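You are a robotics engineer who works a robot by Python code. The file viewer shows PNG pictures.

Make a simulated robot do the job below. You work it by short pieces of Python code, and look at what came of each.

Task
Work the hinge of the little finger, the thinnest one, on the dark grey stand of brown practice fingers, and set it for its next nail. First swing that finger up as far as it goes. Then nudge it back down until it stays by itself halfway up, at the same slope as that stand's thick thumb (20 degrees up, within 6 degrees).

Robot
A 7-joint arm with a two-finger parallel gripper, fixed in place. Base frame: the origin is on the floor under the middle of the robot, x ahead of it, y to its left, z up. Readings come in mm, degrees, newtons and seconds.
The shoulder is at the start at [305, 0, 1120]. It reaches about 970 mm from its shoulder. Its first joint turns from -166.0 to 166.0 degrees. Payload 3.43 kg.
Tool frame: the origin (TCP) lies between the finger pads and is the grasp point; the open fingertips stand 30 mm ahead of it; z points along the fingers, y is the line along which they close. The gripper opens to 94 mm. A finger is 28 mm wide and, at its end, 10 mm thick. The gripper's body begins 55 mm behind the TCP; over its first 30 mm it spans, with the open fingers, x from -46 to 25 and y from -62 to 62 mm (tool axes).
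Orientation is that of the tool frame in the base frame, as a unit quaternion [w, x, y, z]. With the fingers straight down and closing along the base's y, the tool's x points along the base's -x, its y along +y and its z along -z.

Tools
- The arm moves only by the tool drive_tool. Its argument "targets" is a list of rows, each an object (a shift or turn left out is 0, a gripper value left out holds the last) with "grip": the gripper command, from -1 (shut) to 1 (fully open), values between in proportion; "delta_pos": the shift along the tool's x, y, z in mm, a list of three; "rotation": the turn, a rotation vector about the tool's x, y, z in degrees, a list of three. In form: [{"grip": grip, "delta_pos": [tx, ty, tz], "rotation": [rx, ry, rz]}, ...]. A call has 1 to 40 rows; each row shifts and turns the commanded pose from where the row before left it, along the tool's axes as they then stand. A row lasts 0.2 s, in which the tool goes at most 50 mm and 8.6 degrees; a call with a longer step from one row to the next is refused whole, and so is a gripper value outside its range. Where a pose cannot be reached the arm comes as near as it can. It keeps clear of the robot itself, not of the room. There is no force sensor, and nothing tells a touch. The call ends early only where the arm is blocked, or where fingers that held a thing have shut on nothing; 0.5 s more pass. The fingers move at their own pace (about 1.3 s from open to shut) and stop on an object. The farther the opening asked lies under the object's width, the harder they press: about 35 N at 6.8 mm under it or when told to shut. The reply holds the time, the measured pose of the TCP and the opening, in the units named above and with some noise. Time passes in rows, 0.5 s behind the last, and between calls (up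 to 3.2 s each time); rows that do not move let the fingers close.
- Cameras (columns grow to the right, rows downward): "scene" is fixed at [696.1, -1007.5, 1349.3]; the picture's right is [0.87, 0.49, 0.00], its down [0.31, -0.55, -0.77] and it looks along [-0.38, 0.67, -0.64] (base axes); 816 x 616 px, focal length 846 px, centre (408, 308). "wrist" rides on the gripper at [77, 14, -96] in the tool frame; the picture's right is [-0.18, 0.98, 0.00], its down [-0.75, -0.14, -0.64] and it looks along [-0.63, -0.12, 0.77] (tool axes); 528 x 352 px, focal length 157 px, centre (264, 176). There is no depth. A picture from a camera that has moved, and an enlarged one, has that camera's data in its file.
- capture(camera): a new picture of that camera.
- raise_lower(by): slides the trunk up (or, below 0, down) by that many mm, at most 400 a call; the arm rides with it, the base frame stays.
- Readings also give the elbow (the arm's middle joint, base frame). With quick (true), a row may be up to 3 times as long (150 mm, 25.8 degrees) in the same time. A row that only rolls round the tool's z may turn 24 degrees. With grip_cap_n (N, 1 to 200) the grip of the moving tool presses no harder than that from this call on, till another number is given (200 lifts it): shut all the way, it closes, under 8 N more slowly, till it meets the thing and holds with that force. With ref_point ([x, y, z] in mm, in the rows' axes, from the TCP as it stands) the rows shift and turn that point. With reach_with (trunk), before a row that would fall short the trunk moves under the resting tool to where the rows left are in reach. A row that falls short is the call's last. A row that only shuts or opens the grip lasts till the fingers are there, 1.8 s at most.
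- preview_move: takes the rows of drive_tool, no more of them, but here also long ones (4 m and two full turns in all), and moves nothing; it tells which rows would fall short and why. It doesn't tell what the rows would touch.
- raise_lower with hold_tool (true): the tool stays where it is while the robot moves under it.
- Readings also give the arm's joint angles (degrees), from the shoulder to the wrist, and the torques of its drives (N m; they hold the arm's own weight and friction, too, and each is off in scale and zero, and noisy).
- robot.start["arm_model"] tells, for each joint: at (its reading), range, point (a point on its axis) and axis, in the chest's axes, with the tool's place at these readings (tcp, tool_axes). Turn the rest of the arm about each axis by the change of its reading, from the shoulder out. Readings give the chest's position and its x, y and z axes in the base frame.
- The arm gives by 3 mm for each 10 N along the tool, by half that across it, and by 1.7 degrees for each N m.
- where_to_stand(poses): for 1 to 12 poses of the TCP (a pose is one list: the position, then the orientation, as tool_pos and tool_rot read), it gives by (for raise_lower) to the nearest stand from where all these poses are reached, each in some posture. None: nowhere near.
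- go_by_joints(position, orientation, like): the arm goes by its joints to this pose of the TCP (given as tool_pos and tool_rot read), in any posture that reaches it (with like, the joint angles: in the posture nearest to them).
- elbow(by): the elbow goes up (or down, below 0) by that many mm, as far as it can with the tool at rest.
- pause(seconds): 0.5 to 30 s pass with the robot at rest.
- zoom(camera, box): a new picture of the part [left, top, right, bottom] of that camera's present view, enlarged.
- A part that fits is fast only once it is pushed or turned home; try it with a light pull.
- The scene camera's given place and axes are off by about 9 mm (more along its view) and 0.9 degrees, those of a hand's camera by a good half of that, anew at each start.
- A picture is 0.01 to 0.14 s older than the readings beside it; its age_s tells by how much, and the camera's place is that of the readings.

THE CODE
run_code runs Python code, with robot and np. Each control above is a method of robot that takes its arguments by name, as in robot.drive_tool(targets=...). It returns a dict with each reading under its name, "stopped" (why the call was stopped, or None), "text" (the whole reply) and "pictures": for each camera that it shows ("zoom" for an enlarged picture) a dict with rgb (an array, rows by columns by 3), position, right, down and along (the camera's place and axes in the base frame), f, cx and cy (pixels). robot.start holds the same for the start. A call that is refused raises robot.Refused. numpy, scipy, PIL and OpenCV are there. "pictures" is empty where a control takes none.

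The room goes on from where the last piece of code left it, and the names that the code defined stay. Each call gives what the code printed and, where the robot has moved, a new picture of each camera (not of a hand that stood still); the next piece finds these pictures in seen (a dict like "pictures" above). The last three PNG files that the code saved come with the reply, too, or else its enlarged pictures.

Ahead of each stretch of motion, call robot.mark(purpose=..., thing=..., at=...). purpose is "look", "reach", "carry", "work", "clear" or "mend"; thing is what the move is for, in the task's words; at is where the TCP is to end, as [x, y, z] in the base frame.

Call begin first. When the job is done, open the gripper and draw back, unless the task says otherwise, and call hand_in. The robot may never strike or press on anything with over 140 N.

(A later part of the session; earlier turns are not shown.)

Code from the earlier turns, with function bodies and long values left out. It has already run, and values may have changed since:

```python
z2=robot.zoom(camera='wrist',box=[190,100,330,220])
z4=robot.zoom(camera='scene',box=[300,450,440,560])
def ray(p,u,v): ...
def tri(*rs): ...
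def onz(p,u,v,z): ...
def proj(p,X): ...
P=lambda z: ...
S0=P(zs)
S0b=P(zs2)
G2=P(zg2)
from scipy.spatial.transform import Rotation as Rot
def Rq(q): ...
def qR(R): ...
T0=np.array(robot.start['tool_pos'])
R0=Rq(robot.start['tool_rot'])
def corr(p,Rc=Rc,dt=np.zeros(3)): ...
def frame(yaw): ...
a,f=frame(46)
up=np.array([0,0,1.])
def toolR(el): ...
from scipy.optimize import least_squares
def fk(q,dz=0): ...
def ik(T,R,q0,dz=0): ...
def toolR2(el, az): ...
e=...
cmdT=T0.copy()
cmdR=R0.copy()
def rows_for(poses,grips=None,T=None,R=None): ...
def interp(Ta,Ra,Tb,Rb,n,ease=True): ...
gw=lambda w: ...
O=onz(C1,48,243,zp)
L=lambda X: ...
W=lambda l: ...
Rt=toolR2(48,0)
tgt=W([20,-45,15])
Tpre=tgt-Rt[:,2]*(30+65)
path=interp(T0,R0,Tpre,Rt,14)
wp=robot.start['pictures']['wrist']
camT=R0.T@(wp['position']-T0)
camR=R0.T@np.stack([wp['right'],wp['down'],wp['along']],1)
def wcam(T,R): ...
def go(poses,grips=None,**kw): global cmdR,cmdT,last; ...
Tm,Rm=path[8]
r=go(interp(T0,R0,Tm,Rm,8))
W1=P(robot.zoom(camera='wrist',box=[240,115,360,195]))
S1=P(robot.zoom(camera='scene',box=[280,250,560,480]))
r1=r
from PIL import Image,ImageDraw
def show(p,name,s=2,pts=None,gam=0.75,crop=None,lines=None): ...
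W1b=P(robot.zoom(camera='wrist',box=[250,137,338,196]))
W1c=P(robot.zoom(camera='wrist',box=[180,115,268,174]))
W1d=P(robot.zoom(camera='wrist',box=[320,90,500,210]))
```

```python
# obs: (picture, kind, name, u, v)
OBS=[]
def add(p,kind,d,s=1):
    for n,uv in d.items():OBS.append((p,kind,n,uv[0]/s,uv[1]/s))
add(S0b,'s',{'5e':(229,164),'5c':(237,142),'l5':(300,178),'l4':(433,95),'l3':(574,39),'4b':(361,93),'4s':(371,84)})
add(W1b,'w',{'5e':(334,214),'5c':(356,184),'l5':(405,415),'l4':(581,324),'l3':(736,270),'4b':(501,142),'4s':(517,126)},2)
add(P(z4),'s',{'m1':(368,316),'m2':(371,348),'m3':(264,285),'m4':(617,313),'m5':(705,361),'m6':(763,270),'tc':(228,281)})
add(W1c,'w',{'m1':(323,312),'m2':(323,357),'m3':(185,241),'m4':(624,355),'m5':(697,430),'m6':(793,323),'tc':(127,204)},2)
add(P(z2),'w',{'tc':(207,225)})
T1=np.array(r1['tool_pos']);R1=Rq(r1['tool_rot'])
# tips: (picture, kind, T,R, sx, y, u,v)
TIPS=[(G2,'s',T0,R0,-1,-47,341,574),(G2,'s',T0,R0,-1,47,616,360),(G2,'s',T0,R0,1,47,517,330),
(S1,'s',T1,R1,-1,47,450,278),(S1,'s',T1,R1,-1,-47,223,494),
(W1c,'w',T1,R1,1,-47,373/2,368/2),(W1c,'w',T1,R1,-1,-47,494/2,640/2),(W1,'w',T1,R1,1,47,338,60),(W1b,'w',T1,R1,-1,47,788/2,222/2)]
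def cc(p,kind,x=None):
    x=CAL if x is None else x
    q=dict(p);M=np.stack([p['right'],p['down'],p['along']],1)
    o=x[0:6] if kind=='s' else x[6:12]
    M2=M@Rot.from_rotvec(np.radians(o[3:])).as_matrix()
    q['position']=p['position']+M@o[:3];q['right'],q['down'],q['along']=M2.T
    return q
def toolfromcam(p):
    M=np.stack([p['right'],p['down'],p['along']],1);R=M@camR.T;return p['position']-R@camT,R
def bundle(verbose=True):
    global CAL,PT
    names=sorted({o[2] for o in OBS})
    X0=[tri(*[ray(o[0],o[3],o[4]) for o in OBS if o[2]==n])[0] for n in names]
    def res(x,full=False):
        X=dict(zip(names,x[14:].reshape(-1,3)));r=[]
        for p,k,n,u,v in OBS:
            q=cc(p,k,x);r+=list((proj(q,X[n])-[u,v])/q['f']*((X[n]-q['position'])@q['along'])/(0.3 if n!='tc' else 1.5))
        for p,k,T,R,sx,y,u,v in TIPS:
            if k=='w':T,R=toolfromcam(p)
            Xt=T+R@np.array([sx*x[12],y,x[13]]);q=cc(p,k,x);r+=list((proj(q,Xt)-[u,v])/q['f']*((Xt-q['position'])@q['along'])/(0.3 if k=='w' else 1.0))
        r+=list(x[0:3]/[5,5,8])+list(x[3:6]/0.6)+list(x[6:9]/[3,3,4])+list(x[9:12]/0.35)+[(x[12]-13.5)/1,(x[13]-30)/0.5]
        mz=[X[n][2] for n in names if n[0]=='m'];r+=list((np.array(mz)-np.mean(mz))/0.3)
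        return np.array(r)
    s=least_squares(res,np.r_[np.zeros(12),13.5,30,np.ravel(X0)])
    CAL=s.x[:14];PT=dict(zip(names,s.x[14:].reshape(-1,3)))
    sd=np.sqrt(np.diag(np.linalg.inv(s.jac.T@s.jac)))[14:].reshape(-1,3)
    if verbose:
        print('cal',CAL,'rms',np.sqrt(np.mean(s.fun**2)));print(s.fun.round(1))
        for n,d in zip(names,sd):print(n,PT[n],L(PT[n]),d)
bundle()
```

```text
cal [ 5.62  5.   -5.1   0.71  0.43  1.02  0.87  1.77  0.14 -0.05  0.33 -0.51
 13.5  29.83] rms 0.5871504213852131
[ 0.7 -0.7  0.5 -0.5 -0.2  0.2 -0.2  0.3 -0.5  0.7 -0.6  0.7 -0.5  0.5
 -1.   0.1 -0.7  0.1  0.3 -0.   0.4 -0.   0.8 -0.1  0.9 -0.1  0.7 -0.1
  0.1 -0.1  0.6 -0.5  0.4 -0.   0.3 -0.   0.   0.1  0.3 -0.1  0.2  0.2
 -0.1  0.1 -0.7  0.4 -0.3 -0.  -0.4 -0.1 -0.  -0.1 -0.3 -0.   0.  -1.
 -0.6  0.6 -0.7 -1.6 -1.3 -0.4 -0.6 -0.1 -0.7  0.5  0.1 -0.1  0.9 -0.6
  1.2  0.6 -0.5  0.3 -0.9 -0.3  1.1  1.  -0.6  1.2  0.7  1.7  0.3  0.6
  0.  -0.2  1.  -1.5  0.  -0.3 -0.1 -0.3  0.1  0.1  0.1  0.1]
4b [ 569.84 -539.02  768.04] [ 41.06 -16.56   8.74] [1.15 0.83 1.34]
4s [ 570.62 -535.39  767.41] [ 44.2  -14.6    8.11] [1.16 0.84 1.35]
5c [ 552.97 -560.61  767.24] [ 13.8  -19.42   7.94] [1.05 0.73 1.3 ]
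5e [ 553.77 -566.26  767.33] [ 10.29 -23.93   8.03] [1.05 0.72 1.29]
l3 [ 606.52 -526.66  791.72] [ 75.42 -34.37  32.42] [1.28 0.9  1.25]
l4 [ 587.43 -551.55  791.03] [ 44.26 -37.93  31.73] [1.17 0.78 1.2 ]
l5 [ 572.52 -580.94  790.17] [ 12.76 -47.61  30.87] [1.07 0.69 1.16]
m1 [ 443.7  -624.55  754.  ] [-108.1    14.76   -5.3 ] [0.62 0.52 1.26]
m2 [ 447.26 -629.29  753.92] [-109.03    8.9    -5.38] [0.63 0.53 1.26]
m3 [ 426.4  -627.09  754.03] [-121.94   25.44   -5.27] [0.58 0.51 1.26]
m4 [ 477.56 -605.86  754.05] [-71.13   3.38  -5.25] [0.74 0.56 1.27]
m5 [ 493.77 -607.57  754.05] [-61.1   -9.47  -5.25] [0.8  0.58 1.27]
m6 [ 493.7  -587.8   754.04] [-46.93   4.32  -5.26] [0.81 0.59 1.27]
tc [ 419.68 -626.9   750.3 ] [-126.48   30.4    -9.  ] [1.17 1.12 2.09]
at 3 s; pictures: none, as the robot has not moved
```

```python
C=cc(S0b,'s');C1=cc(S0,'s');Wc=cc(W1b,'w')
ang=lambda d:np.degrees(np.arctan2(d[1],d[0]))
zp=767.3
print('front edge',ang(onz(C1,545,115,zp)-onz(C1,58,237,zp)),'rail front top',ang(onz(C1,720,280,zp+27)-onz(C1,190,422,zp+27)),'rail bottom',ang(onz(C1,742,397,zp)-onz(C1,210,547,zp)))
print('wrist front',ang(onz(Wc,790/2,28/2,zp-10)-onz(Wc,240/2,113/2,zp-10)),'side',ang(onz(Wc,217/2,135/2,zp-10)-onz(Wc,158/2,655/2,zp-10)))
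a,f=frame(45.8);O=np.array([*PT['l5'][:2],zp])
print({n:L(PT[n]) for n in PT if n[0]!='m'})
# base ball and tip ball of finger 5 in the wrist view, intersected with plane a=0
def ona(p,u,v,aa=0):
    o,d=ray(p,u,v);return o+d*((O+a*aa-o)@a)/(d@a)
for n,uv in dict(base=(347,594),ring1=(357,538),ring2=(370,462),tip=(386,364)).items():print(n,L(ona(Wc,uv[0]/2,uv[1]/2)))
for n,uv in dict(base=(385,378),ring1=(362,338),ring2=(328,262),tip=(289,184)).items():print(n,L(onz(C,*uv,zp+16)))
print('scale',np.linalg.norm(W([0,-40,16])-Wc['position'])/Wc['f']/2)
print('rail',L(onz(Wc,280/2,580/2,zp)),L(onz(C,308,500,zp)),L(onz(C,324,408,zp+28)))
print('plate',L(onz(Wc,255/2,150/2,zp)),L(onz(C,128,140,zp-1)))
```

```text
front edge 45.30126334712187 rail front top 45.12828982842269 rail bottom 45.23525492001444
wrist front 44.89138955119985 side 135.23639986753548
{'4b': array([28.19, 31.14,  0.74]), '4s': array([31.33, 33.12,  0.11]), '5c': array([ 0.95, 28.19, -0.06]), '5e': array([-2.54, 23.67,  0.03]), 'l3': array([62.62, 13.46, 24.42]), 'l4': array([31.47,  9.79, 23.73]), 'l5': array([ 0.  ,  0.  , 22.87]), 'tc': array([-139.51,   77.53,  -17.  ])}
base [  0.   -41.12  16.51]
ring1 [ -0.   -28.97  16.52]
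ring2 [ -0.   -13.42  16.39]
tip [ 0.    5.21 16.06]
base [ -0.5  -40.84  16.  ]
ring1 [ -0.91 -31.73  16.  ]
ring2 [ -0.02 -14.47  16.  ]
tip [ 0.2  4.2 16. ]
scale 0.17028966295360112
rail [ -2.06 -50.07   0.  ] [-18.19 -50.32   0.  ] [-17.74 -50.79  28.  ]
plate [-18.16  37.32   0.  ] [-19.1   35.64  -1.  ]
at 3 s; pictures: none, as the robot has not moved
```

```python
a,f=frame(45.2)
H=W([0,-41,16.3]);LB=46.;RB=6.4
dvec=lambda th:f*np.cos(np.radians(th))+up*np.sin(np.radians(th))
ZT=toolR2(40,10)[:,2]
def Rfork(th,beta):
    d=dvec(th);dp=d-ZT*(d@ZT);n=np.linalg.norm(dp);x0=dp/n;y0=np.cross(ZT,x0)
    ph=np.arcsin(np.sin(np.radians(beta))/n)
    x=x0*np.cos(ph)+y0*np.sin(ph);return np.stack([x,np.cross(ZT,x),ZT],1)
def pose(th,beta,lever,xyz):
    R=Rfork(th,beta);return H+lever*dvec(th)-R@np.array(xyz,float),R
def padpts(T,R,w,side):
    g=np.array([[x,side*(w/2+y),z] for x in np.linspace(-14,14,29) for y in (0,5,10) for z in np.linspace(8,30,23)]+[[x,side*(w/2+y),z] for x in np.linspace(-15,15,7) for y in (0,15) for z in np.linspace(-30,8,10)])
    return T+g@R.T
def capd(Pp,A,B,r):
    t=np.clip((Pp-A)@(B-A)/((B-A)@(B-A)),0,1);D=np.linalg.norm(Pp-(A+t[:,None]*(B-A)),axis=1)-r;i=D.argmin();return round(float(D[i]),1),round(float(t[i]*np.linalg.norm(B-A)))
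def clear(T,R,w,th):
    lo=padpts(T,R,w,-1);hi=padpts(T,R,w,1);al=np.r_[lo,hi]
    return dict(lo=capd(lo,H,H+LB*dvec(th),RB),hi=capd(hi,H,H+LB*dvec(th),RB),plate=round(float(al[:,2].min()-zp),1),f4=capd(al,H+a*31.5,H+a*31.5+f*56,8)[0],rail=round(float(((al-O)@f).min()+50),1))
w=22
lift=lambda th,gap=0,e=3.5:pose(th,6.4,LB,[4,-w/2+RB+gap,30-e])
for th in (0,10,20,30,40,45):print(th,clear(*lift(th),w,th))
nud=lambda th,gap=0,e=4:pose(th,-4,37,[14,w/2-RB-gap,30-e])
for th in (40,30,20):print('n',th,clear(*nud(th),w,th))
ps=[lift(0,4,-32),lift(0),lift(20),lift(45),nud(40),nud(20),nud(20,4,-50)]
print(robot.preview_move(targets=rows_for(ps))['text'])
for T,R in ps:print(T,ik(T,R,np.array(last['joint angles'])))
```

```text
0 {'lo': (0.0, 46), 'hi': (7.1, 26), 'plate': 1.5, 'f4': 11.5, 'rail': 34.0}
10 {'lo': (0.0, 46), 'hi': (7.1, 26), 'plate': 7.7, 'f4': 17.1, 'rail': 30.2}
20 {'lo': (0.0, 46), 'hi': (7.4, 26), 'plate': 13.8, 'f4': 23.0, 'rail': 25.4}
30 {'lo': (0.0, 46), 'hi': (7.9, 30), 'plate': 19.8, 'f4': 26.0, 'rail': 19.2}
40 {'lo': (0.0, 46), 'hi': (8.1, 33), 'plate': 25.4, 'f4': 29.4, 'rail': 12.4}
45 {'lo': (0.0, 46), 'hi': (8.2, 34), 'plate': 28.0, 'f4': 31.1, 'rail': 8.9}
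n 40 {'lo': (8.5, 25), 'hi': (-0.0, 37), 'plate': 10.9, 'f4': 28.0, 'rail': 4.2}
n 30 {'lo': (8.4, 23), 'hi': (-0.0, 37), 'plate': 8.0, 'f4': 24.3, 'rail': 8.8}
n 20 {'lo': (8.1, 17), 'hi': (-0.0, 37), 'plate': 4.9, 'f4': 20.5, 'rail': 12.7}
every row is in reach
[ 532.78 -607.84  823.91] (array([ 63.07,  90.36, 126.57,  49.06,  93.67, 104.22, 125.59]), np.float64(0.0007768029191703976))
[ 557.1  -590.68  804.16] (array([ 59.7 ,  89.86, 127.67,  52.6 ,  94.56, 101.92, 124.23]), np.float64(0.0006256083201547186))
[ 559.03 -594.06  818.88] (array([ 59.64,  91.1 , 127.5 ,  52.64,  94.08, 102.57, 141.53]), np.float64(0.0008008184794587542))
[ 565.85 -603.24  833.79] (array([ 60.47,  91.72, 127.64,  49.67,  93.84, 102.91, 169.13]), np.float64(0.0012018910950375296))
[ 566.38 -613.95  816.56] (array([ 63.3 ,  88.6 , 128.13,  42.41,  94.7 , 101.83, 154.64]), np.float64(0.0014128013196348702))
[ 565.35 -610.03  808.45] (array([ 62.85,  88.17, 128.03,  43.51,  94.98, 101.54, 135.28]), np.float64(0.0011119910573400321))
[ 533.86 -632.71  846.22] (array([ 67.45,  89.61, 126.69,  38.35,  93.99, 105.14, 138.02]), np.float64(0.0015223258172868694))
at 3 s; pictures: scene, wrist
```

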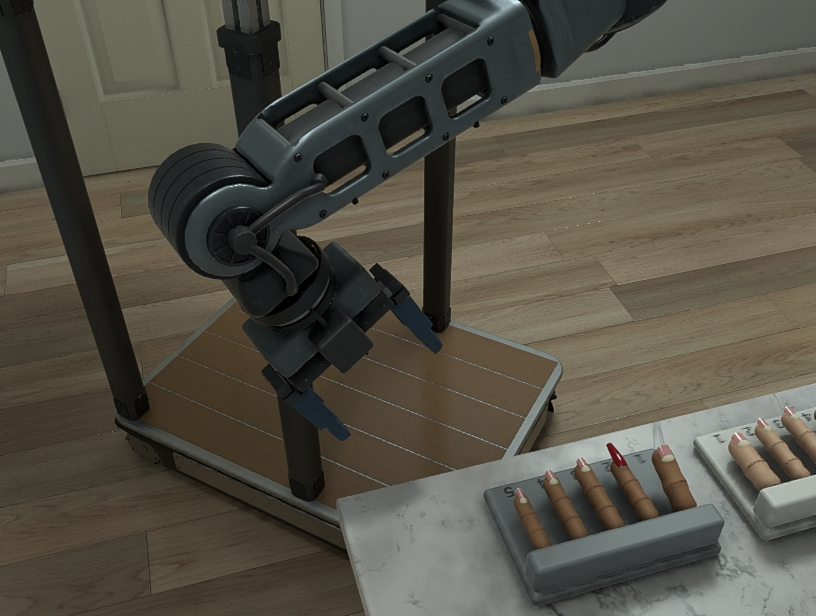

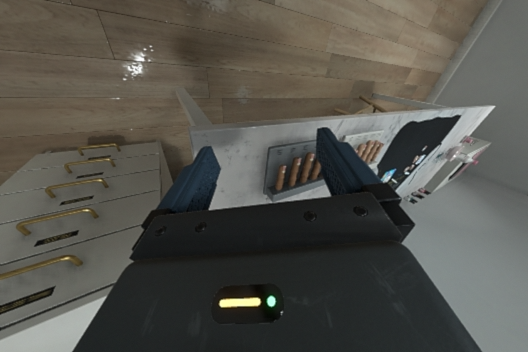

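```python
Tp,Rp=lift(0,4,-32)
robot.mark(purpose='reach',thing='little finger on the dark grey stand',at=[float(x) for x in Tp])
r2=go(interp(cmdT,cmdR,Tp,Rp,8),grips=[gw(22)]*8)
W2=P(robot.zoom(camera='wrist',box=[210,60,360,160]))
W2b=P(robot.zoom(camera='wrist',box=[220,72,308,131]))
S2=P(robot.zoom(camera='scene',box=[440,460,600,580]))
show(W2,'a.png');show(W2b,'b.png');show(S2,'c.png',s=1)
```

```text
time_s: 4.7
tool_pos: [531.5, -607.7, 826.1]
tool_rot: [0.195, 0.417, 0.805, 0.375]
gripper_width: 21.8
joint angles: [62.6, 90.5, 125.2, 50.0, 94.5, 105.2, 125.0]
joint torques: [0.29, 30.91, -5.38, -3.84, 0.74, 0.64, 0.02]
elbow: [460.9, -373.9, 1100.1]
joints allow a turn about the tool's z of: [40.0, -300.0]
trunk travel left (down, up): [-235.0, 255.0]
chest position: [305.8, -1.2, 1118.9]
chest axes: [[1.0, 0.0, -0.0013], [0.0, 1.0, 0.0011], [0.0013, -0.0011, 1.0]]
cmd [ 532.78 -607.84  823.91] err [-1.28  0.14  2.19] [ 0.01 -0.05 -0.04]
at 5 s; pictures: scene, wrist, a.png, b.png, c.png
```

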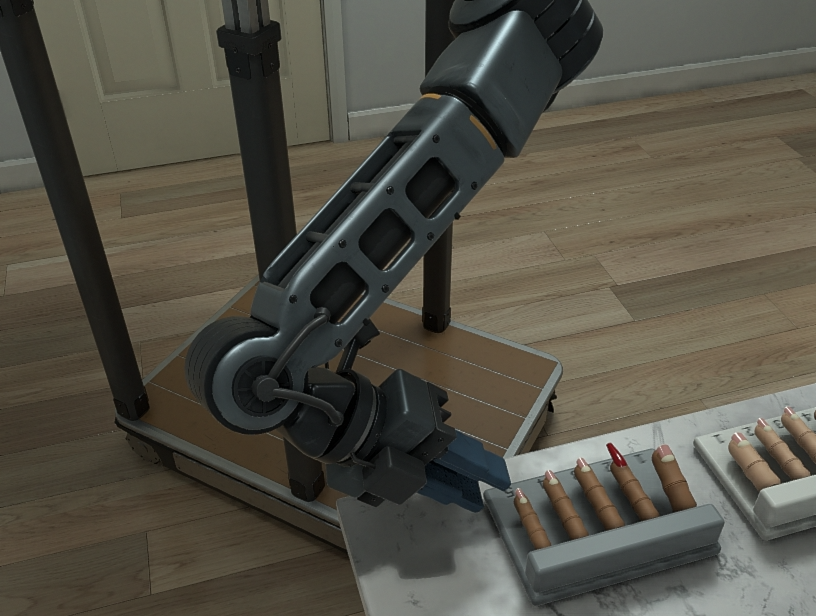

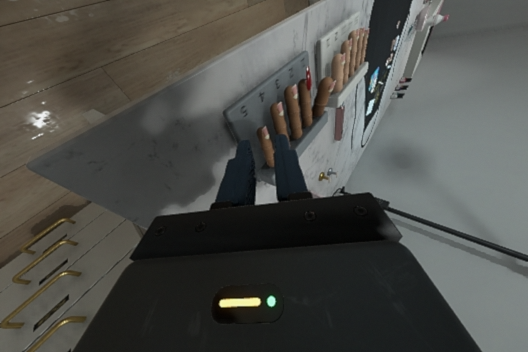

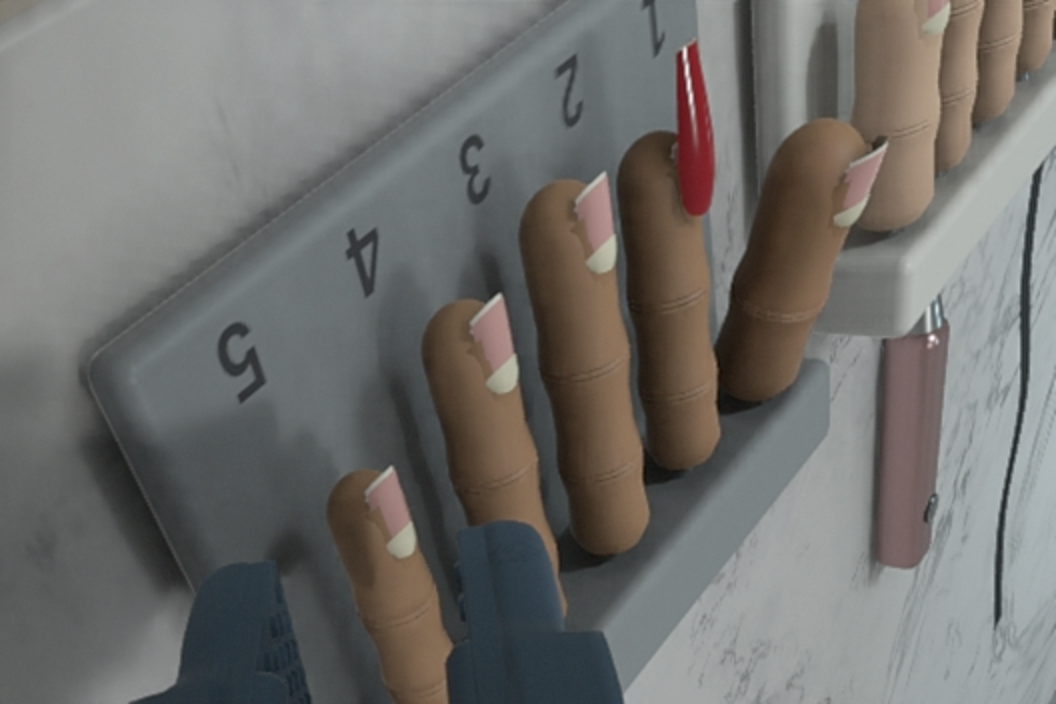

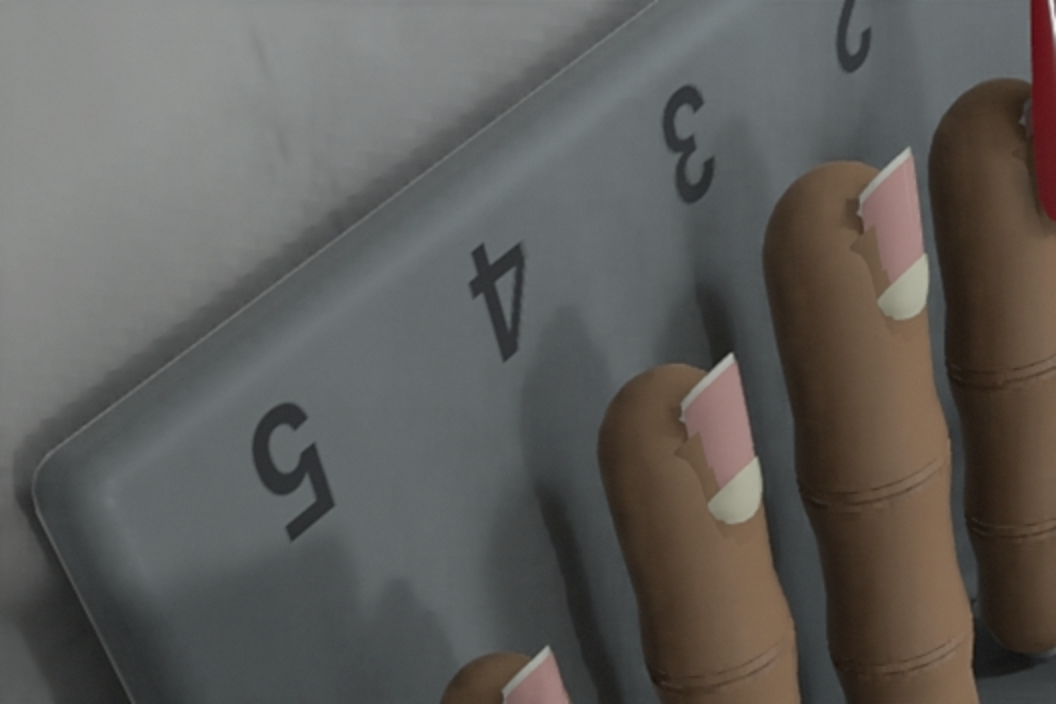

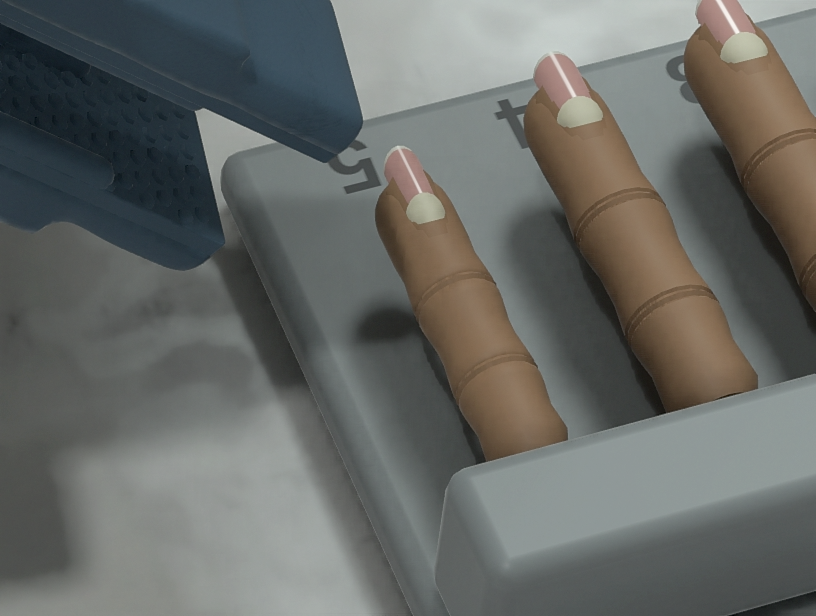

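```python
W2c=P(robot.zoom(camera='wrist',box=[220,115,308,174]));show(W2c,'a.png')
for i in range(4):
    z=robot.capture(camera='wrist');print(toolfromcam(z['pictures']['wrist'])[0],z.get('tool_pos'))
print(toolfromcam(W2)[0],toolfromcam(W2b)[0],toolfromcam(W2c)[0])
add(W2b,'w',{'5e':(289,534),'5c':(293,468),'l4':(737,494),'l3':(905,292),'4b':(472,291),'4s':(477,248)},2)
add(W2,'w',{'l5':(402,542)},2)
T2=np.array(r2['tool_pos']);R2=Rq(r2['tool_rot'])
TIPS+=[(S2,'s',T2,R2,-1,-10.9,225,245),(S2,'s',T2,R2,-1,10.9,328,163),(W2,'w',T2,R2,1,-10.9,276/2,560/2),(W2,'w',T2,R2,1,10.9,457/2,530/2)]
bundle()
```

```text
[ 531.3  -607.66  827.19] None
[ 531.3  -607.66  827.19] None
[ 531.3  -607.66  827.19] None
[ 531.3  -607.66  827.19] None
[ 531.3  -607.66  827.19] [ 531.3  -607.66  827.19] [ 531.3  -607.66  827.19]
cal [  5.41   2.96 -10.53   0.49   0.51   1.17   1.55   1.98  -0.12  -0.
   0.07  -0.49  13.58  29.72] rms 0.7173156472144192
[ 1.3 -1.2  0.9 -0.9 -0.2  0.2 -0.4  0.5 -0.7  1.2 -0.7  1.  -0.7  0.9
 -0.4  0.  -0.3  0.1  0.3 -0.5  0.1 -0.3  0.4 -0.1  0.5  1.1  0.2  0.2
  0.1 -0.   0.6 -0.5  0.3  0.1  0.4 -0.1  0.1  0.   0.3 -0.2  0.1  0.1
 -0.1  0.  -0.7  0.3 -0.3 -0.1 -0.4 -0.  -0.1 -0.1 -0.4  0.1 -0.  -0.5
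 -0.3  0.4 -1.   0.8 -0.7  0.5  0.5 -0.1  0.8 -0.5 -0.  -1.4  0.6 -0.7
  0.3  0.4 -0.4 -1.5 -1.7 -0.3 -0.9  0.  -1.6 -0.4 -0.1 -1.3  1.2 -0.6
  1.8  0.8 -0.8 -0.  -0.9 -0.2  1.1 -0.4 -0.4  0.4  1.8 -0.4 -2.2  0.6
  1.1  0.6 -1.3  0.8  0.9  1.9  0.5  0.7 -0.  -0.   0.2 -1.4  0.1 -0.6
 -0.  -0.2  0.1  0.1  0.1 -0. ]
4b [ 571.69 -539.38  765.84] [28.91 29.87 -1.46] [0.74 0.42 0.76]
4s [ 572.4  -535.52  764.97] [32.14 32.08 -2.33] [0.74 0.44 0.77]
5c [ 554.6  -560.73  765.02] [ 1.71 26.95 -2.28] [0.67 0.36 0.75]
5e [ 555.41 -566.37  765.12] [-1.71 22.4  -2.18] [0.67 0.35 0.74]
l3 [ 608.64 -526.73  789.41] [63.92 12.57 22.11] [0.81 0.46 0.65]
l4 [ 589.3  -551.72  788.85] [32.56  8.68 21.55] [0.73 0.37 0.63]
l5 [ 574.15 -581.26  788.06] [ 0.93 -1.39 20.76] [0.67 0.31 0.61]
m1 [ 444.1  -625.19  751.76] [-121.88   59.93  -15.54] [0.46 0.4  0.82]
m2 [ 447.69 -629.99  751.69] [-122.76   54.01  -15.61] [0.46 0.4  0.82]
m3 [ 426.64 -627.72  751.8 ] [-135.99   70.54  -15.5 ] [0.43 0.4  0.83]
m4 [ 478.33 -606.39  751.79] [-84.42  48.9  -15.51] [0.52 0.39 0.81]
m5 [ 494.68 -608.15  751.79] [-74.15  36.06 -15.51] [0.55 0.38 0.8 ]
m6 [ 494.65 -588.19  751.75] [-60.01  50.14 -15.55] [0.55 0.4  0.8 ]
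tc [ 419.96 -628.    748.84] [-140.89   75.09  -18.46] [1.06 0.99 1.78]
at 5 s; pictures: a.png
```

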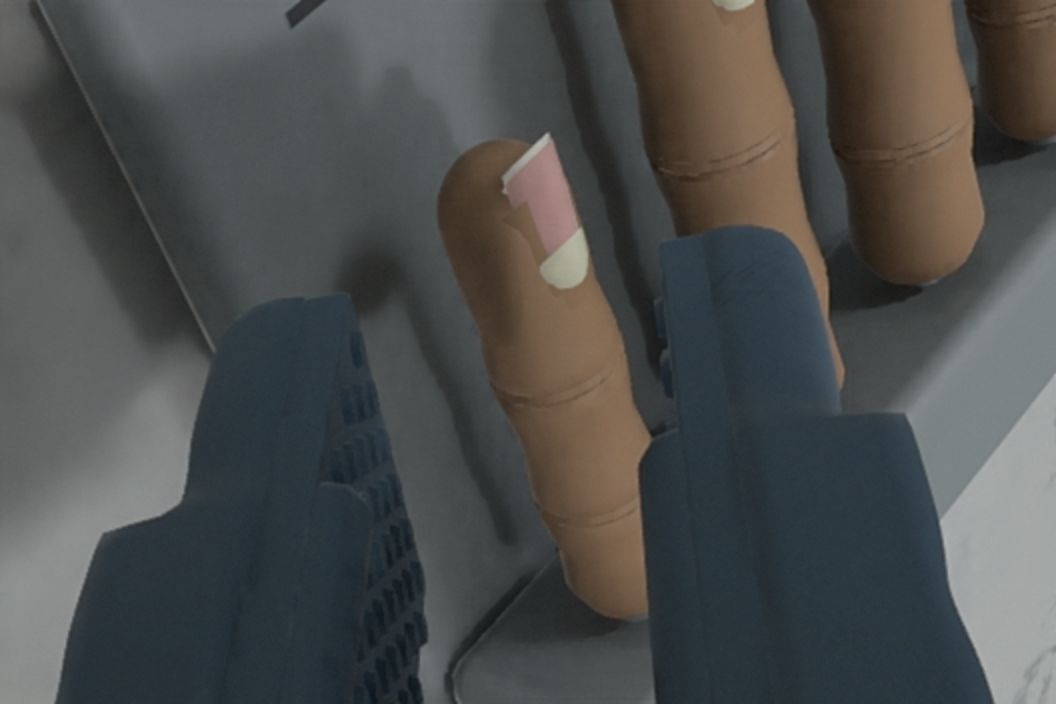

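```python
print(camT,R1.T@(W1['position']-T1),R2.T@(W2['position']-T2),R2.T@(r2['pictures']['wrist']['position']-T2))
POSES=[(T0,R0),(T1,R1),(T2,R2)]
def pidx(T):return int(np.argmin([np.linalg.norm(T-t) for t,_ in POSES]))
camT0=np.array([77,14,-96.])
def wpic(p,T,R,x=None):
    q=dict(p);M=R@camR;q['position']=T+R@camT0;q['right'],q['down'],q['along']=M.T;return cc(q,'w',x)
def bundle2():
    global CAL,PT,PO
    names=sorted({o[2] for o in OBS});X0=[PT[n] for n in names];k0=14+6*len(POSES)
    oi=[pidx(toolfromcam(o[0])[0]) if o[1]=='w' else None for o in OBS];ti=[pidx(t[2]) for t in TIPS]
    def po(x):return [(T+x[14+6*i:17+6*i],R@Rot.from_rotvec(np.radians(x[17+6*i:20+6*i])).as_matrix()) for i,(T,R) in enumerate(POSES)]
    def res(x):
        X=dict(zip(names,x[k0:].reshape(-1,3)));r=[];PO=po(x)
        for (p,k,n,u,v),i in zip(OBS,oi):
            q=cc(p,k,x) if k=='s' else wpic(p,*PO[i],x)
            r+=list((proj(q,X[n])-[u,v])/q['f']*((X[n]-q['position'])@q['along'])/(0.25 if n!='tc' else 1.5))
        for (p,k,T,R,sx,y,u,v),i in zip(TIPS,ti):
            T,R=PO[i];Xt=T+R@np.array([sx*x[12],y,x[13]]);q=cc(p,k,x) if k=='s' else wpic(p,T,R,x)
            r+=list((proj(q,Xt)-[u,v])/q['f']*((Xt-q['position'])@q['along'])/(0.3 if k=='w' else 0.4))
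        r+=list(x[0:3]/[5,5,8])+list(x[3:6]/0.6)+list(x[6:9]/[3,3,4])+list(x[9:12]/0.35)+[(x[12]-13.5)/1,(x[13]-30)/0.3]
        r+=list((x[14:k0].reshape(-1,6)/[1.2,1.2,1.2,.25,.25,.25]).ravel())
        mz=[X[n][2] for n in names if n[0]=='m'];r+=list((np.array(mz)-np.mean(mz))/0.3)
        return np.array(r)
    s=least_squares(res,np.r_[CAL,np.zeros(k0-14),np.ravel(X0)])
    CAL=s.x[:14];PT=dict(zip(names,s.x[k0:].reshape(-1,3)));PO=po(s.x)
    print('cal',CAL,'rms',np.sqrt(np.mean(s.fun**2)),np.abs(s.fun).max());print(s.x[14:k0].reshape(-1,6))
bundle2()
zp=np.mean([PT[n][2] for n in ('5c','5e','4s','4b')]);O=np.array([*PT['l5'][:2],zp]);print(O)
for n in PT:print(n,L(PT[n]))
C=cc(S0b,'s');C1=cc(S0,'s')
print('yaw',ang(onz(C1,545,115,zp)-onz(C1,58,237,zp)),ang(onz(C1,720,280,zp+27)-onz(C1,190,422,zp+27)))
q1=wpic(W1b,*PO[1]);q2=wpic(W2c,*PO[2]);qs=cc(S2,'s')
Bt,e=tri(ray(q1,386/2,365/2),ray(q2,505/2,207/2),ray(qs,413,208));print('tip ball',L(Bt),e)
Bb,e=tri(ray(q1,347/2,594/2),ray(q2,620/2,559/2),ray(qs,524,437));print('base ball',L(Bb),e)
def circ(p,Cn,r):
    v=Cn-p['position'];v/=np.linalg.norm(v);u=np.cross(v,up);u/=np.linalg.norm(u);w_=np.cross(v,u)
    return [Cn+r*(u*np.cos(t)+w_*np.sin(t)) for t in np.linspace(0,2*np.pi,50)]
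for q,n,s_ in ((q1,'a.png',2),(q2,'b.png',2),(qs,'c.png',1)):
    show(q,n,s=s_,lines=[circ(q,Bt,6.4),circ(q,Bb,6.9)])
```

```text
Traceback (most recent call last):
  File "code17", line 2, in <module>
    print(camT,R1.T@(W1['position']-T1),R2.T@(W2['position']-T2),R2.T@(r2['pictures']['wrist']['position']-T2))
                                                                       ~~~~~~~~~~~~~~^^^^^^^^^
KeyError: 'wrist'
at 5 s; pictures: none, as the robot has not moved
```

```python
print(camT,R1.T@(W1['position']-T1),R2.T@(W2['position']-T2))
POSES=[(T0,R0),(T1,R1),(T2,R2)]
def pidx(T):return int(np.argmin([np.linalg.norm(T-t) for t,_ in POSES]))
camT0=np.array([77,14,-96.])
def wpic(p,T,R,x=None):
    q=dict(p);M=R@camR;q['position']=T+R@camT0;q['right'],q['down'],q['along']=M.T;return cc(q,'w',x)
def bundle2():
    global CAL,PT,PO
    names=sorted({o[2] for o in OBS});X0=[PT[n] for n in names];k0=14+6*len(POSES)
    oi=[pidx(toolfromcam(o[0])[0]) if o[1]=='w' else None for o in OBS];ti=[pidx(t[2]) for t in TIPS]
    def po(x):return [(T+x[14+6*i:17+6*i],R@Rot.from_rotvec(np.radians(x[17+6*i:20+6*i])).as_matrix()) for i,(T,R) in enumerate(POSES)]
    def res(x):
        X=dict(zip(names,x[k0:].reshape(-1,3)));r=[];PO=po(x)
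        for (p,k,n,u,v),i in zip(OBS,oi):
            q=cc(p,k,x) if k=='s' else wpic(p,*PO[i],x)
            r+=list((proj(q,X[n])-[u,v])/q['f']*((X[n]-q['position'])@q['along'])/(0.25 if n!='tc' else 1.5))
        for (p,k,T,R,sx,y,u,v),i in zip(TIPS,ti):
            T,R=PO[i];Xt=T+R@np.array([sx*x[12],y,x[13]]);q=cc(p,k,x) if k=='s' else wpic(p,T,R,x)
            r+=list((proj(q,Xt)-[u,v])/q['f']*((Xt-q['position'])@q['along'])/(0.3 if k=='w' else 0.4))
        r+=list(x[0:3]/[5,5,8])+list(x[3:6]/0.6)+list(x[6:9]/[3,3,4])+list(x[9:12]/0.35)+[(x[12]-13.5)/1,(x[13]-30)/0.3]
        r+=list((x[14:k0].reshape(-1,6)/[1.2,1.2,1.2,.25,.25,.25]).ravel())
        mz=[X[n][2] for n in names if n[0]=='m'];r+=list((np.array(mz)-np.mean(mz))/0.3)
        return np.array(r)
    s=least_squares(res,np.r_[CAL,np.zeros(k0-14),np.ravel(X0)])
    CAL=s.x[:14];PT=dict(zip(names,s.x[k0:].reshape(-1,3)));PO=po(s.x)
    print('cal',CAL,'rms',np.sqrt(np.mean(s.fun**2)),np.abs(s.fun).max());print(s.x[14:k0].reshape(-1,6))
bundle2()
zp=np.mean([PT[n][2] for n in ('5c','5e','4s','4b')]);O=np.array([*PT['l5'][:2],zp]);print(O)
for n in PT:print(n,L(PT[n]))
C=cc(S0b,'s');C1=cc(S0,'s')
print('yaw',ang(onz(C1,545,115,zp)-onz(C1,58,237,zp)),ang(onz(C1,720,280,zp+27)-onz(C1,190,422,zp+27)))
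q1=wpic(W1b,*PO[1]);q2=wpic(W2c,*PO[2]);qs=cc(S2,'s')
Bt,e=tri(ray(q1,386/2,365/2),ray(q2,505/2,207/2),ray(qs,413,208));print('tip ball',L(Bt),e)
Bb,e=tri(ray(q1,347/2,594/2),ray(q2,620/2,559/2),ray(qs,524,437));print('base ball',L(Bb),e)
def circ(p,Cn,r):
    v=Cn-p['position'];v/=np.linalg.norm(v);u=np.cross(v,up);u/=np.linalg.norm(u);w_=np.cross(v,u)
    return [Cn+r*(u*np.cos(t)+w_*np.sin(t)) for t in np.linspace(0,2*np.pi,50)]
for q,n,s_ in ((q1,'a.png',2),(q2,'b.png',2),(qs,'c.png',1)):
    show(q,n,s=s_,lines=[circ(q,Bt,6.4),circ(q,Bb,6.9)])
```

```text
[ 76.49  12.49 -96.42] [ 75.55  13.39 -96.89] [ 76.32  13.22 -97.47]
cal [ 5.38 -0.16 -0.26  0.23  0.45  1.12 -0.3   2.9   0.91  0.12  0.26 -0.45
 13.54 29.95] rms 0.6747738397831781 2.2265638342847867
[[ 2.46 -0.38 -1.74  0.01 -0.05  0.08]
 [-0.05  0.07  0.03  0.05 -0.04 -0.02]
 [-2.67  0.16  1.7  -0.13  0.28 -0.03]]
[ 571.45 -580.74  766.3 ]
4b [27.77 30.97  0.61]
4s [30.97 33.17 -0.27]
5c [ 0.81 28.01 -0.23]
5e [-2.58 23.5  -0.11]
l3 [62.38 13.96 24.17]
l4 [31.33 10.02 23.54]
l5 [ 0.    0.   22.75]
m1 [-121.39   60.46  -13.44]
m2 [-122.24   54.62  -13.52]
m3 [-135.35   70.92  -13.4 ]
m4 [-84.33  49.58 -13.4 ]
m5 [-74.15  36.92 -13.38]
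m6 [-60.19  50.82 -13.45]
tc [-139.95   75.54  -16.48]
yaw 45.08017181619399 44.93180585307804
tip ball [ 0.29  4.93 16.45] [np.float64(0.524085434952446), np.float64(0.2896267483334672), np.float64(0.32329045802658357)]
base ball [ -0.09 -40.54  16.74] [np.float64(0.19343821419236398), np.float64(0.2572363652105039), np.float64(0.07433160132495896)]
at 5 s; pictures: a.png, b.png, c.png
```

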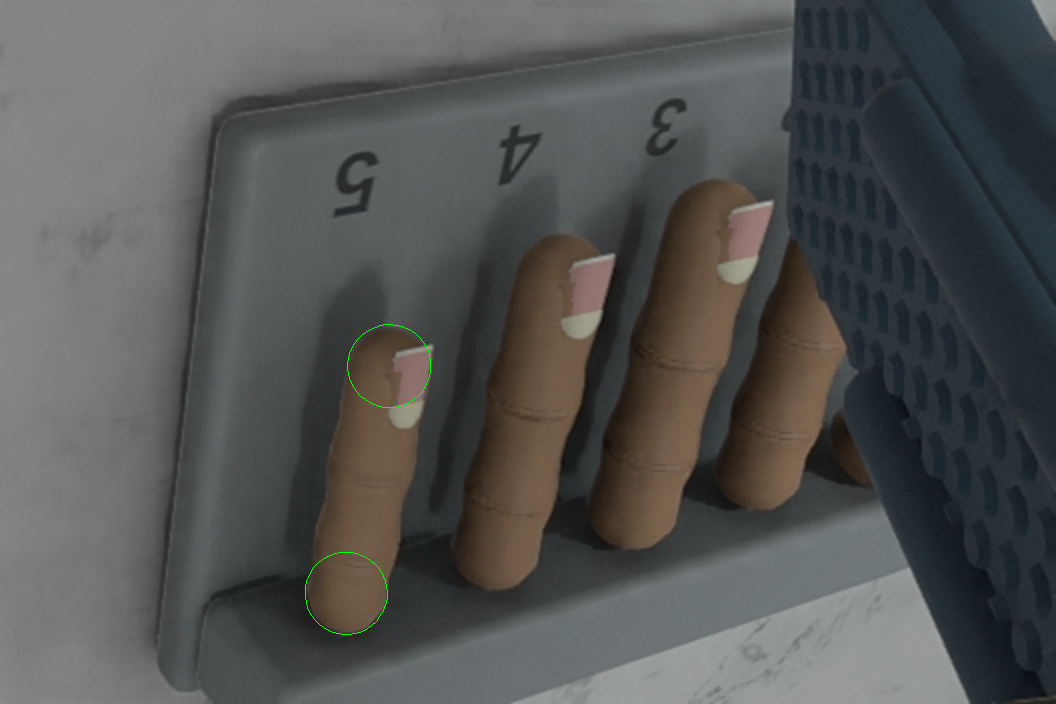

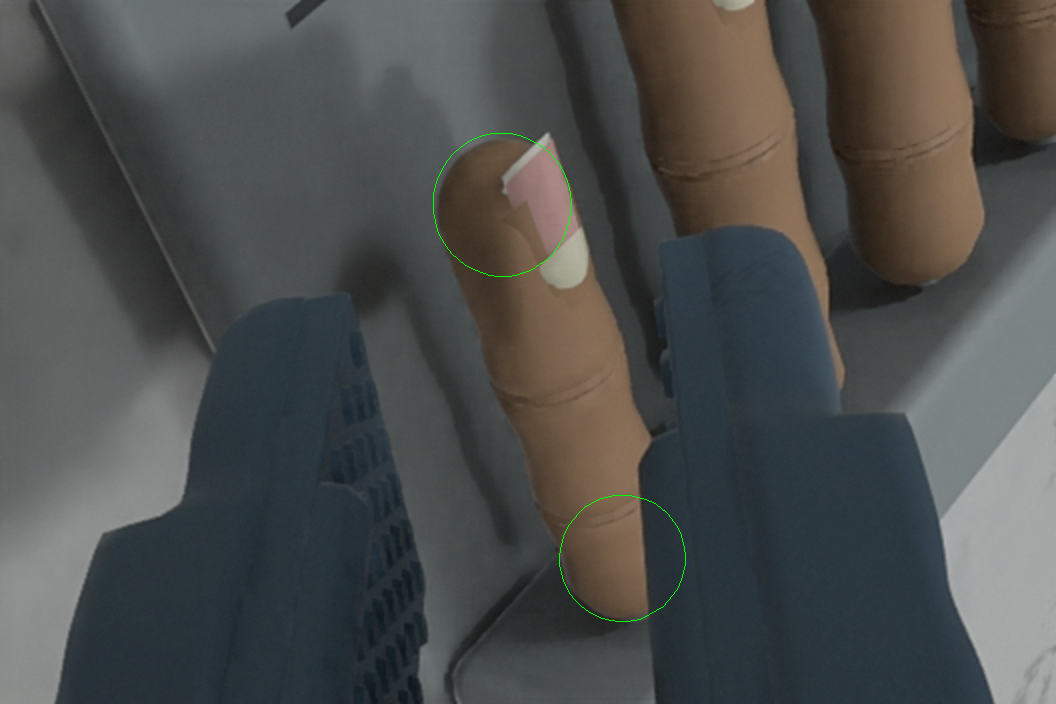

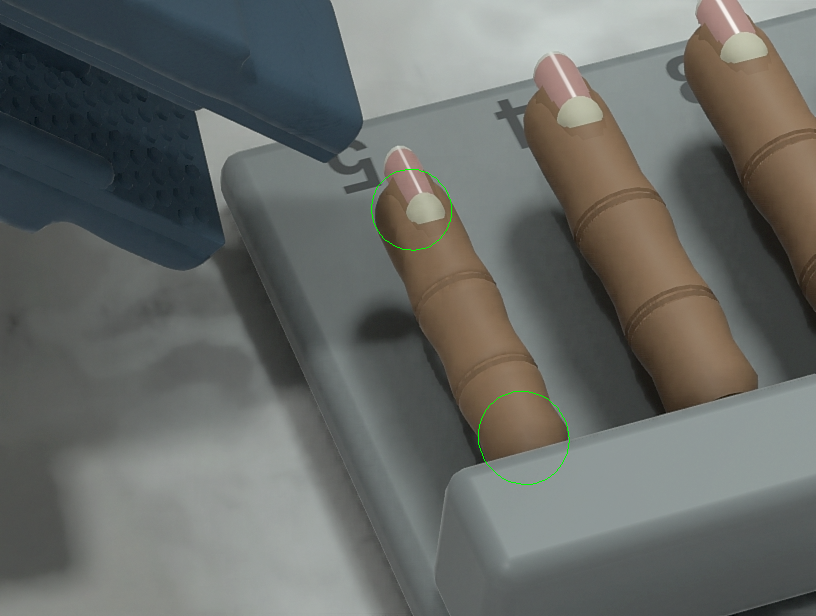

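```python
a,f=frame(45.0)
qq=wpic(W2,*PO[2])
tb,e1=tri(ray(qq,758/2,357/2),ray(C1,646,287));tt,e2=tri(ray(qq,820/2,172/2),ray(C1,583,148));print(L(tb),L(tt),e1,e2,np.degrees(np.arctan2((tt-tb)[2],(tt-tb)@f)))
print('f2 base',L(ona(qq,682/2,432/2,94)),'f3 base',L(ona(qq,608/2,513/2,62.5)))
H=W([0.1,-40.6,16.5]);LB=45.2;RB=6.1;ZT=toolR2(40,10)[:,2]
OFF=PO[2][0]-cmdT;print('off',OFF)
cm=lambda p:(p[0]-OFF,p[1])
ins=[lift(0,4,-25),lift(0,3.7,-16),lift(0,3,-8),lift(0,2,-3),lift(0,1.2,0),lift(0,0.8,1.5)]
for p in ins:print(clear(*p,22,0))
robot.mark(purpose='reach',thing='little finger on the dark grey stand',at=[float(x) for x in cm(ins[-1])[0]])
r3=go([cm(p) for p in ins])
W3=P(robot.zoom(camera='wrist',box=[200,85,350,185]))
S3=P(robot.zoom(camera='scene',box=[440,460,600,580]))
show(W3,'a.png');show(S3,'c.png',s=1)
```

```text
[125.69 -39.97  18.63] [126.04  -0.7   32.57] [np.float64(0.6633701181545784), np.float64(0.6633701181544345)] [np.float64(0.9915854428160301), np.float64(0.9915854428161714)] 19.531989386847886
f2 base [ 94.   -39.38  16.99] f3 base [ 62.5 -38.7  17. ]
off [-3.95  0.3   3.89]
{'lo': (20.9, 45), 'hi': (21.6, 45), 'plate': 17.2, 'f4': 39.8, 'rail': 37.8}
{'lo': (12.7, 45), 'hi': (14.0, 45), 'plate': 11.6, 'f4': 30.8, 'rail': 36.5}
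{'lo': (6.0, 45), 'hi': (8.9, 33), 'plate': 7.0, 'f4': 22.9, 'rail': 35.4}
{'lo': (2.5, 45), 'hi': (6.9, 26), 'plate': 4.6, 'f4': 17.9, 'rail': 34.6}
{'lo': (1.2, 45), 'hi': (6.7, 26), 'plate': 3.2, 'f4': 15.0, 'rail': 34.1}
{'lo': (0.8, 45), 'hi': (6.9, 26), 'plate': 2.6, 'f4': 13.5, 'rail': 33.9}
time_s: 6.2
tool_pos: [557.6, -591.7, 801.8]
tool_rot: [0.194, 0.416, 0.806, 0.374]
gripper_width: 21.8
joint angles: [59.5, 89.4, 126.3, 52.4, 95.8, 102.6, 124.2]
joint torques: [1.15, 30.18, -5.67, -4.14, 0.64, 0.67, -0.01]
elbow: [483.3, -362.0, 1089.8]
joints allow a turn about the tool's z of: [40.0, -300.0]
trunk travel left (down, up): [-235.0, 255.0]
chest position: [305.9, -1.1, 1118.8]
chest axes: [[1.0, 0.0, -0.0013], [0.0, 1.0, 0.0011], [0.0013, -0.0011, 1.0]]
cmd [ 558.78 -592.01  800.37] err [-1.18  0.31  1.43] [ 0.17  0.22 -0.29]
at 6 s; pictures: scene, wrist, a.png, c.png
```

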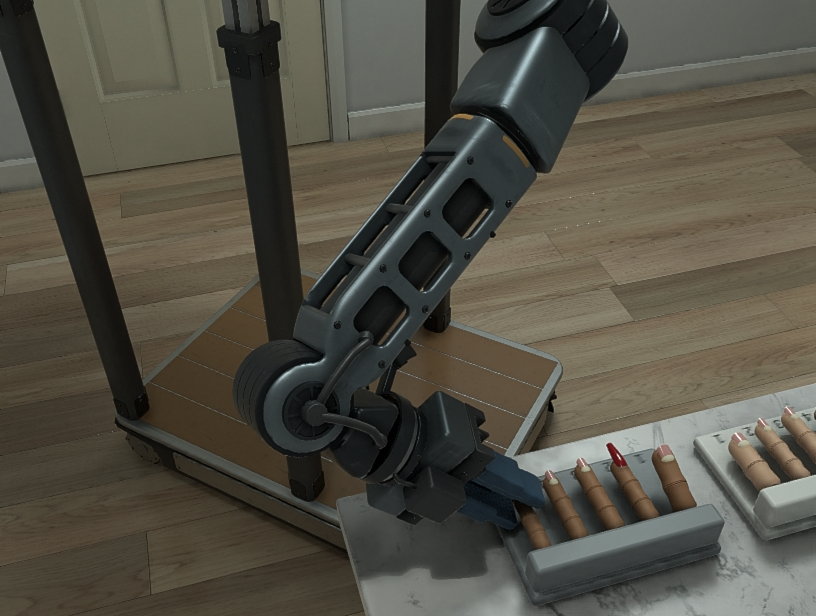

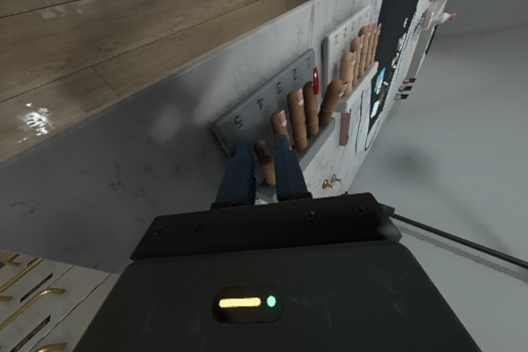

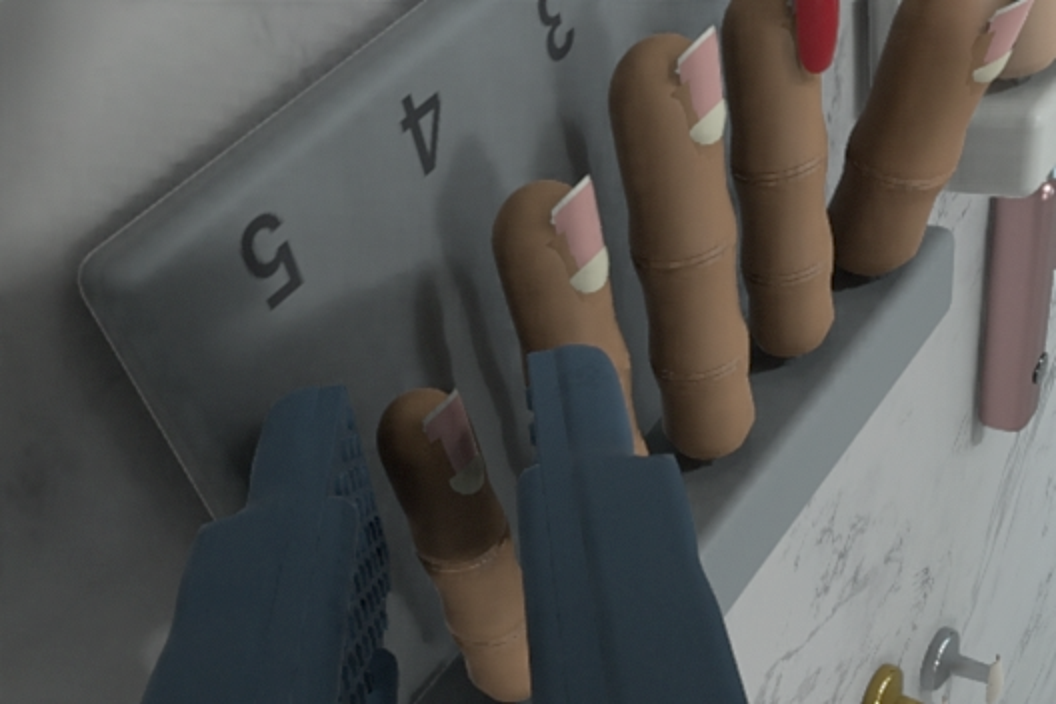

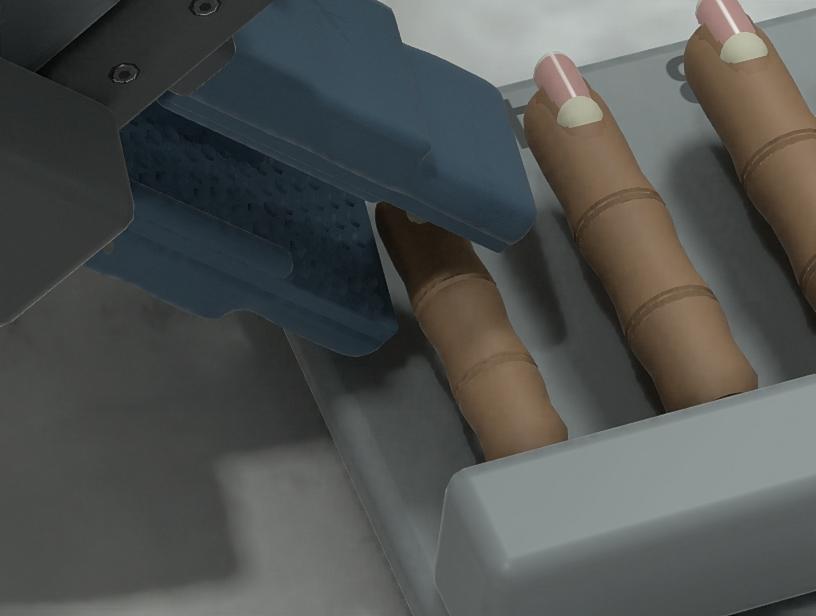

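```python
def locate(r,Wp,wobs,Sp=None,tips=(),s=2):
    T=np.array(r['tool_pos']);R=Rq(r['tool_rot']);hw=r['gripper_width']/2
    def po(x):return T+x[:3],R@Rot.from_rotvec(np.radians(x[3:])).as_matrix()
    def res(x):
        Tn,Rn=po(x);q=wpic(Wp,Tn,Rn);o=[]
        for n,uv in wobs.items():o+=list((proj(q,PT[n])-np.array(uv)/s)/q['f']*((PT[n]-q['position'])@q['along'])/0.25)
        for sy,uv in tips:
            qs=cc(Sp,'s');X=Tn+Rn@np.array([-CAL[12],sy*hw,CAL[13]]);o+=list((proj(qs,X)-uv)/qs['f']*((X-qs['position'])@qs['along'])/0.4)
        return np.r_[o,(x[:3]-[-2.7,0.2,1.7])/2,(x[3:]-[-.1,.2,0])/0.25]
    sol=least_squares(res,np.zeros(6));Tn,Rn=po(sol.x);print('vs reading',sol.x,'rms',np.sqrt(np.mean(sol.fun**2)).round(2),'off',Tn-cmdT)
    return Tn,Rn
T3,R3=locate(r3,W3,{'5e':(270,304),'5c':(272,259),'4b':(402,126),'4s':(407,97),'l4':(591,275),'l3':(708,127),'l5':(468,479)},S3,[(-1,(399,328)),(1,(502,252))])
print(clear(T3,R3,21.8,0),R3.T@(H+LB*f-T3))
```

```text
vs reading [-3.79 -1.3   2.92 -0.09  0.15 -0.11] rms 0.76 off [-4.97 -0.99  4.36]
{'lo': (1.4, 45), 'hi': (6.4, 26), 'plate': 3.1, 'f4': 15.0, 'rail': 34.0} [ 4.31 -3.37 30.04]
at 6 s; pictures: none, as the robot has not moved
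```

```python
OFF=T3-cmdT
ps=[lift(0,0.4,2.2),lift(0,0,3.6)]+[lift(t,0,4.2) for t in (2,5,9,13,17,21,25,29,32,34)]
for p in ps[:3]:print(clear(*p,21.8,0))
robot.mark(purpose='work',thing='little finger: swing it up as far as it goes',at=[float(x) for x in cm(ps[-1])[0]])
r4=go([cm(p) for p in ps])
W4=P(robot.zoom(camera='wrist',box=[170,85,335,195]))
S4=P(robot.zoom(camera='scene',box=[440,460,600,580]))
show(W4,'a.png');show(S4,'c.png',s=1)
```

```text
{'lo': (0.3, 45), 'hi': (7.2, 25), 'plate': 2.5, 'f4': 12.8, 'rail': 33.7}
{'lo': (-0.1, 45), 'hi': (7.6, 25), 'plate': 1.9, 'f4': 11.4, 'rail': 33.5}
{'lo': (-1.3, 45), 'hi': (8.2, 25), 'plate': 2.8, 'f4': 11.9, 'rail': 32.8}
time_s: 8.9
tool_pos: [565.4, -597.3, 824.6]
tool_rot: [0.093, 0.609, 0.671, 0.412]
gripper_width: 21.9
joint angles: [59.3, 91.4, 126.7, 52.0, 95.0, 103.1, 155.7]
joint torques: [-0.8, 31.16, -5.29, -4.42, 0.99, 0.56, 0.04]
elbow: [484.6, -363.9, 1105.8]
joints allow a turn about the tool's z of: [10.0, -330.0]
trunk travel left (down, up): [-235.0, 255.0]
chest position: [305.8, -1.1, 1118.9]
chest axes: [[1.0, 0.0, -0.0013], [0.0, 1.0, 0.0011], [0.0013, -0.0011, 1.0]]
cmd [ 567.09 -597.21  822.05] err [-1.69 -0.09  2.55] [ 0.04  0.03 -0.14]
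at 9 s; pictures: scene, wrist, a.png, c.png
```

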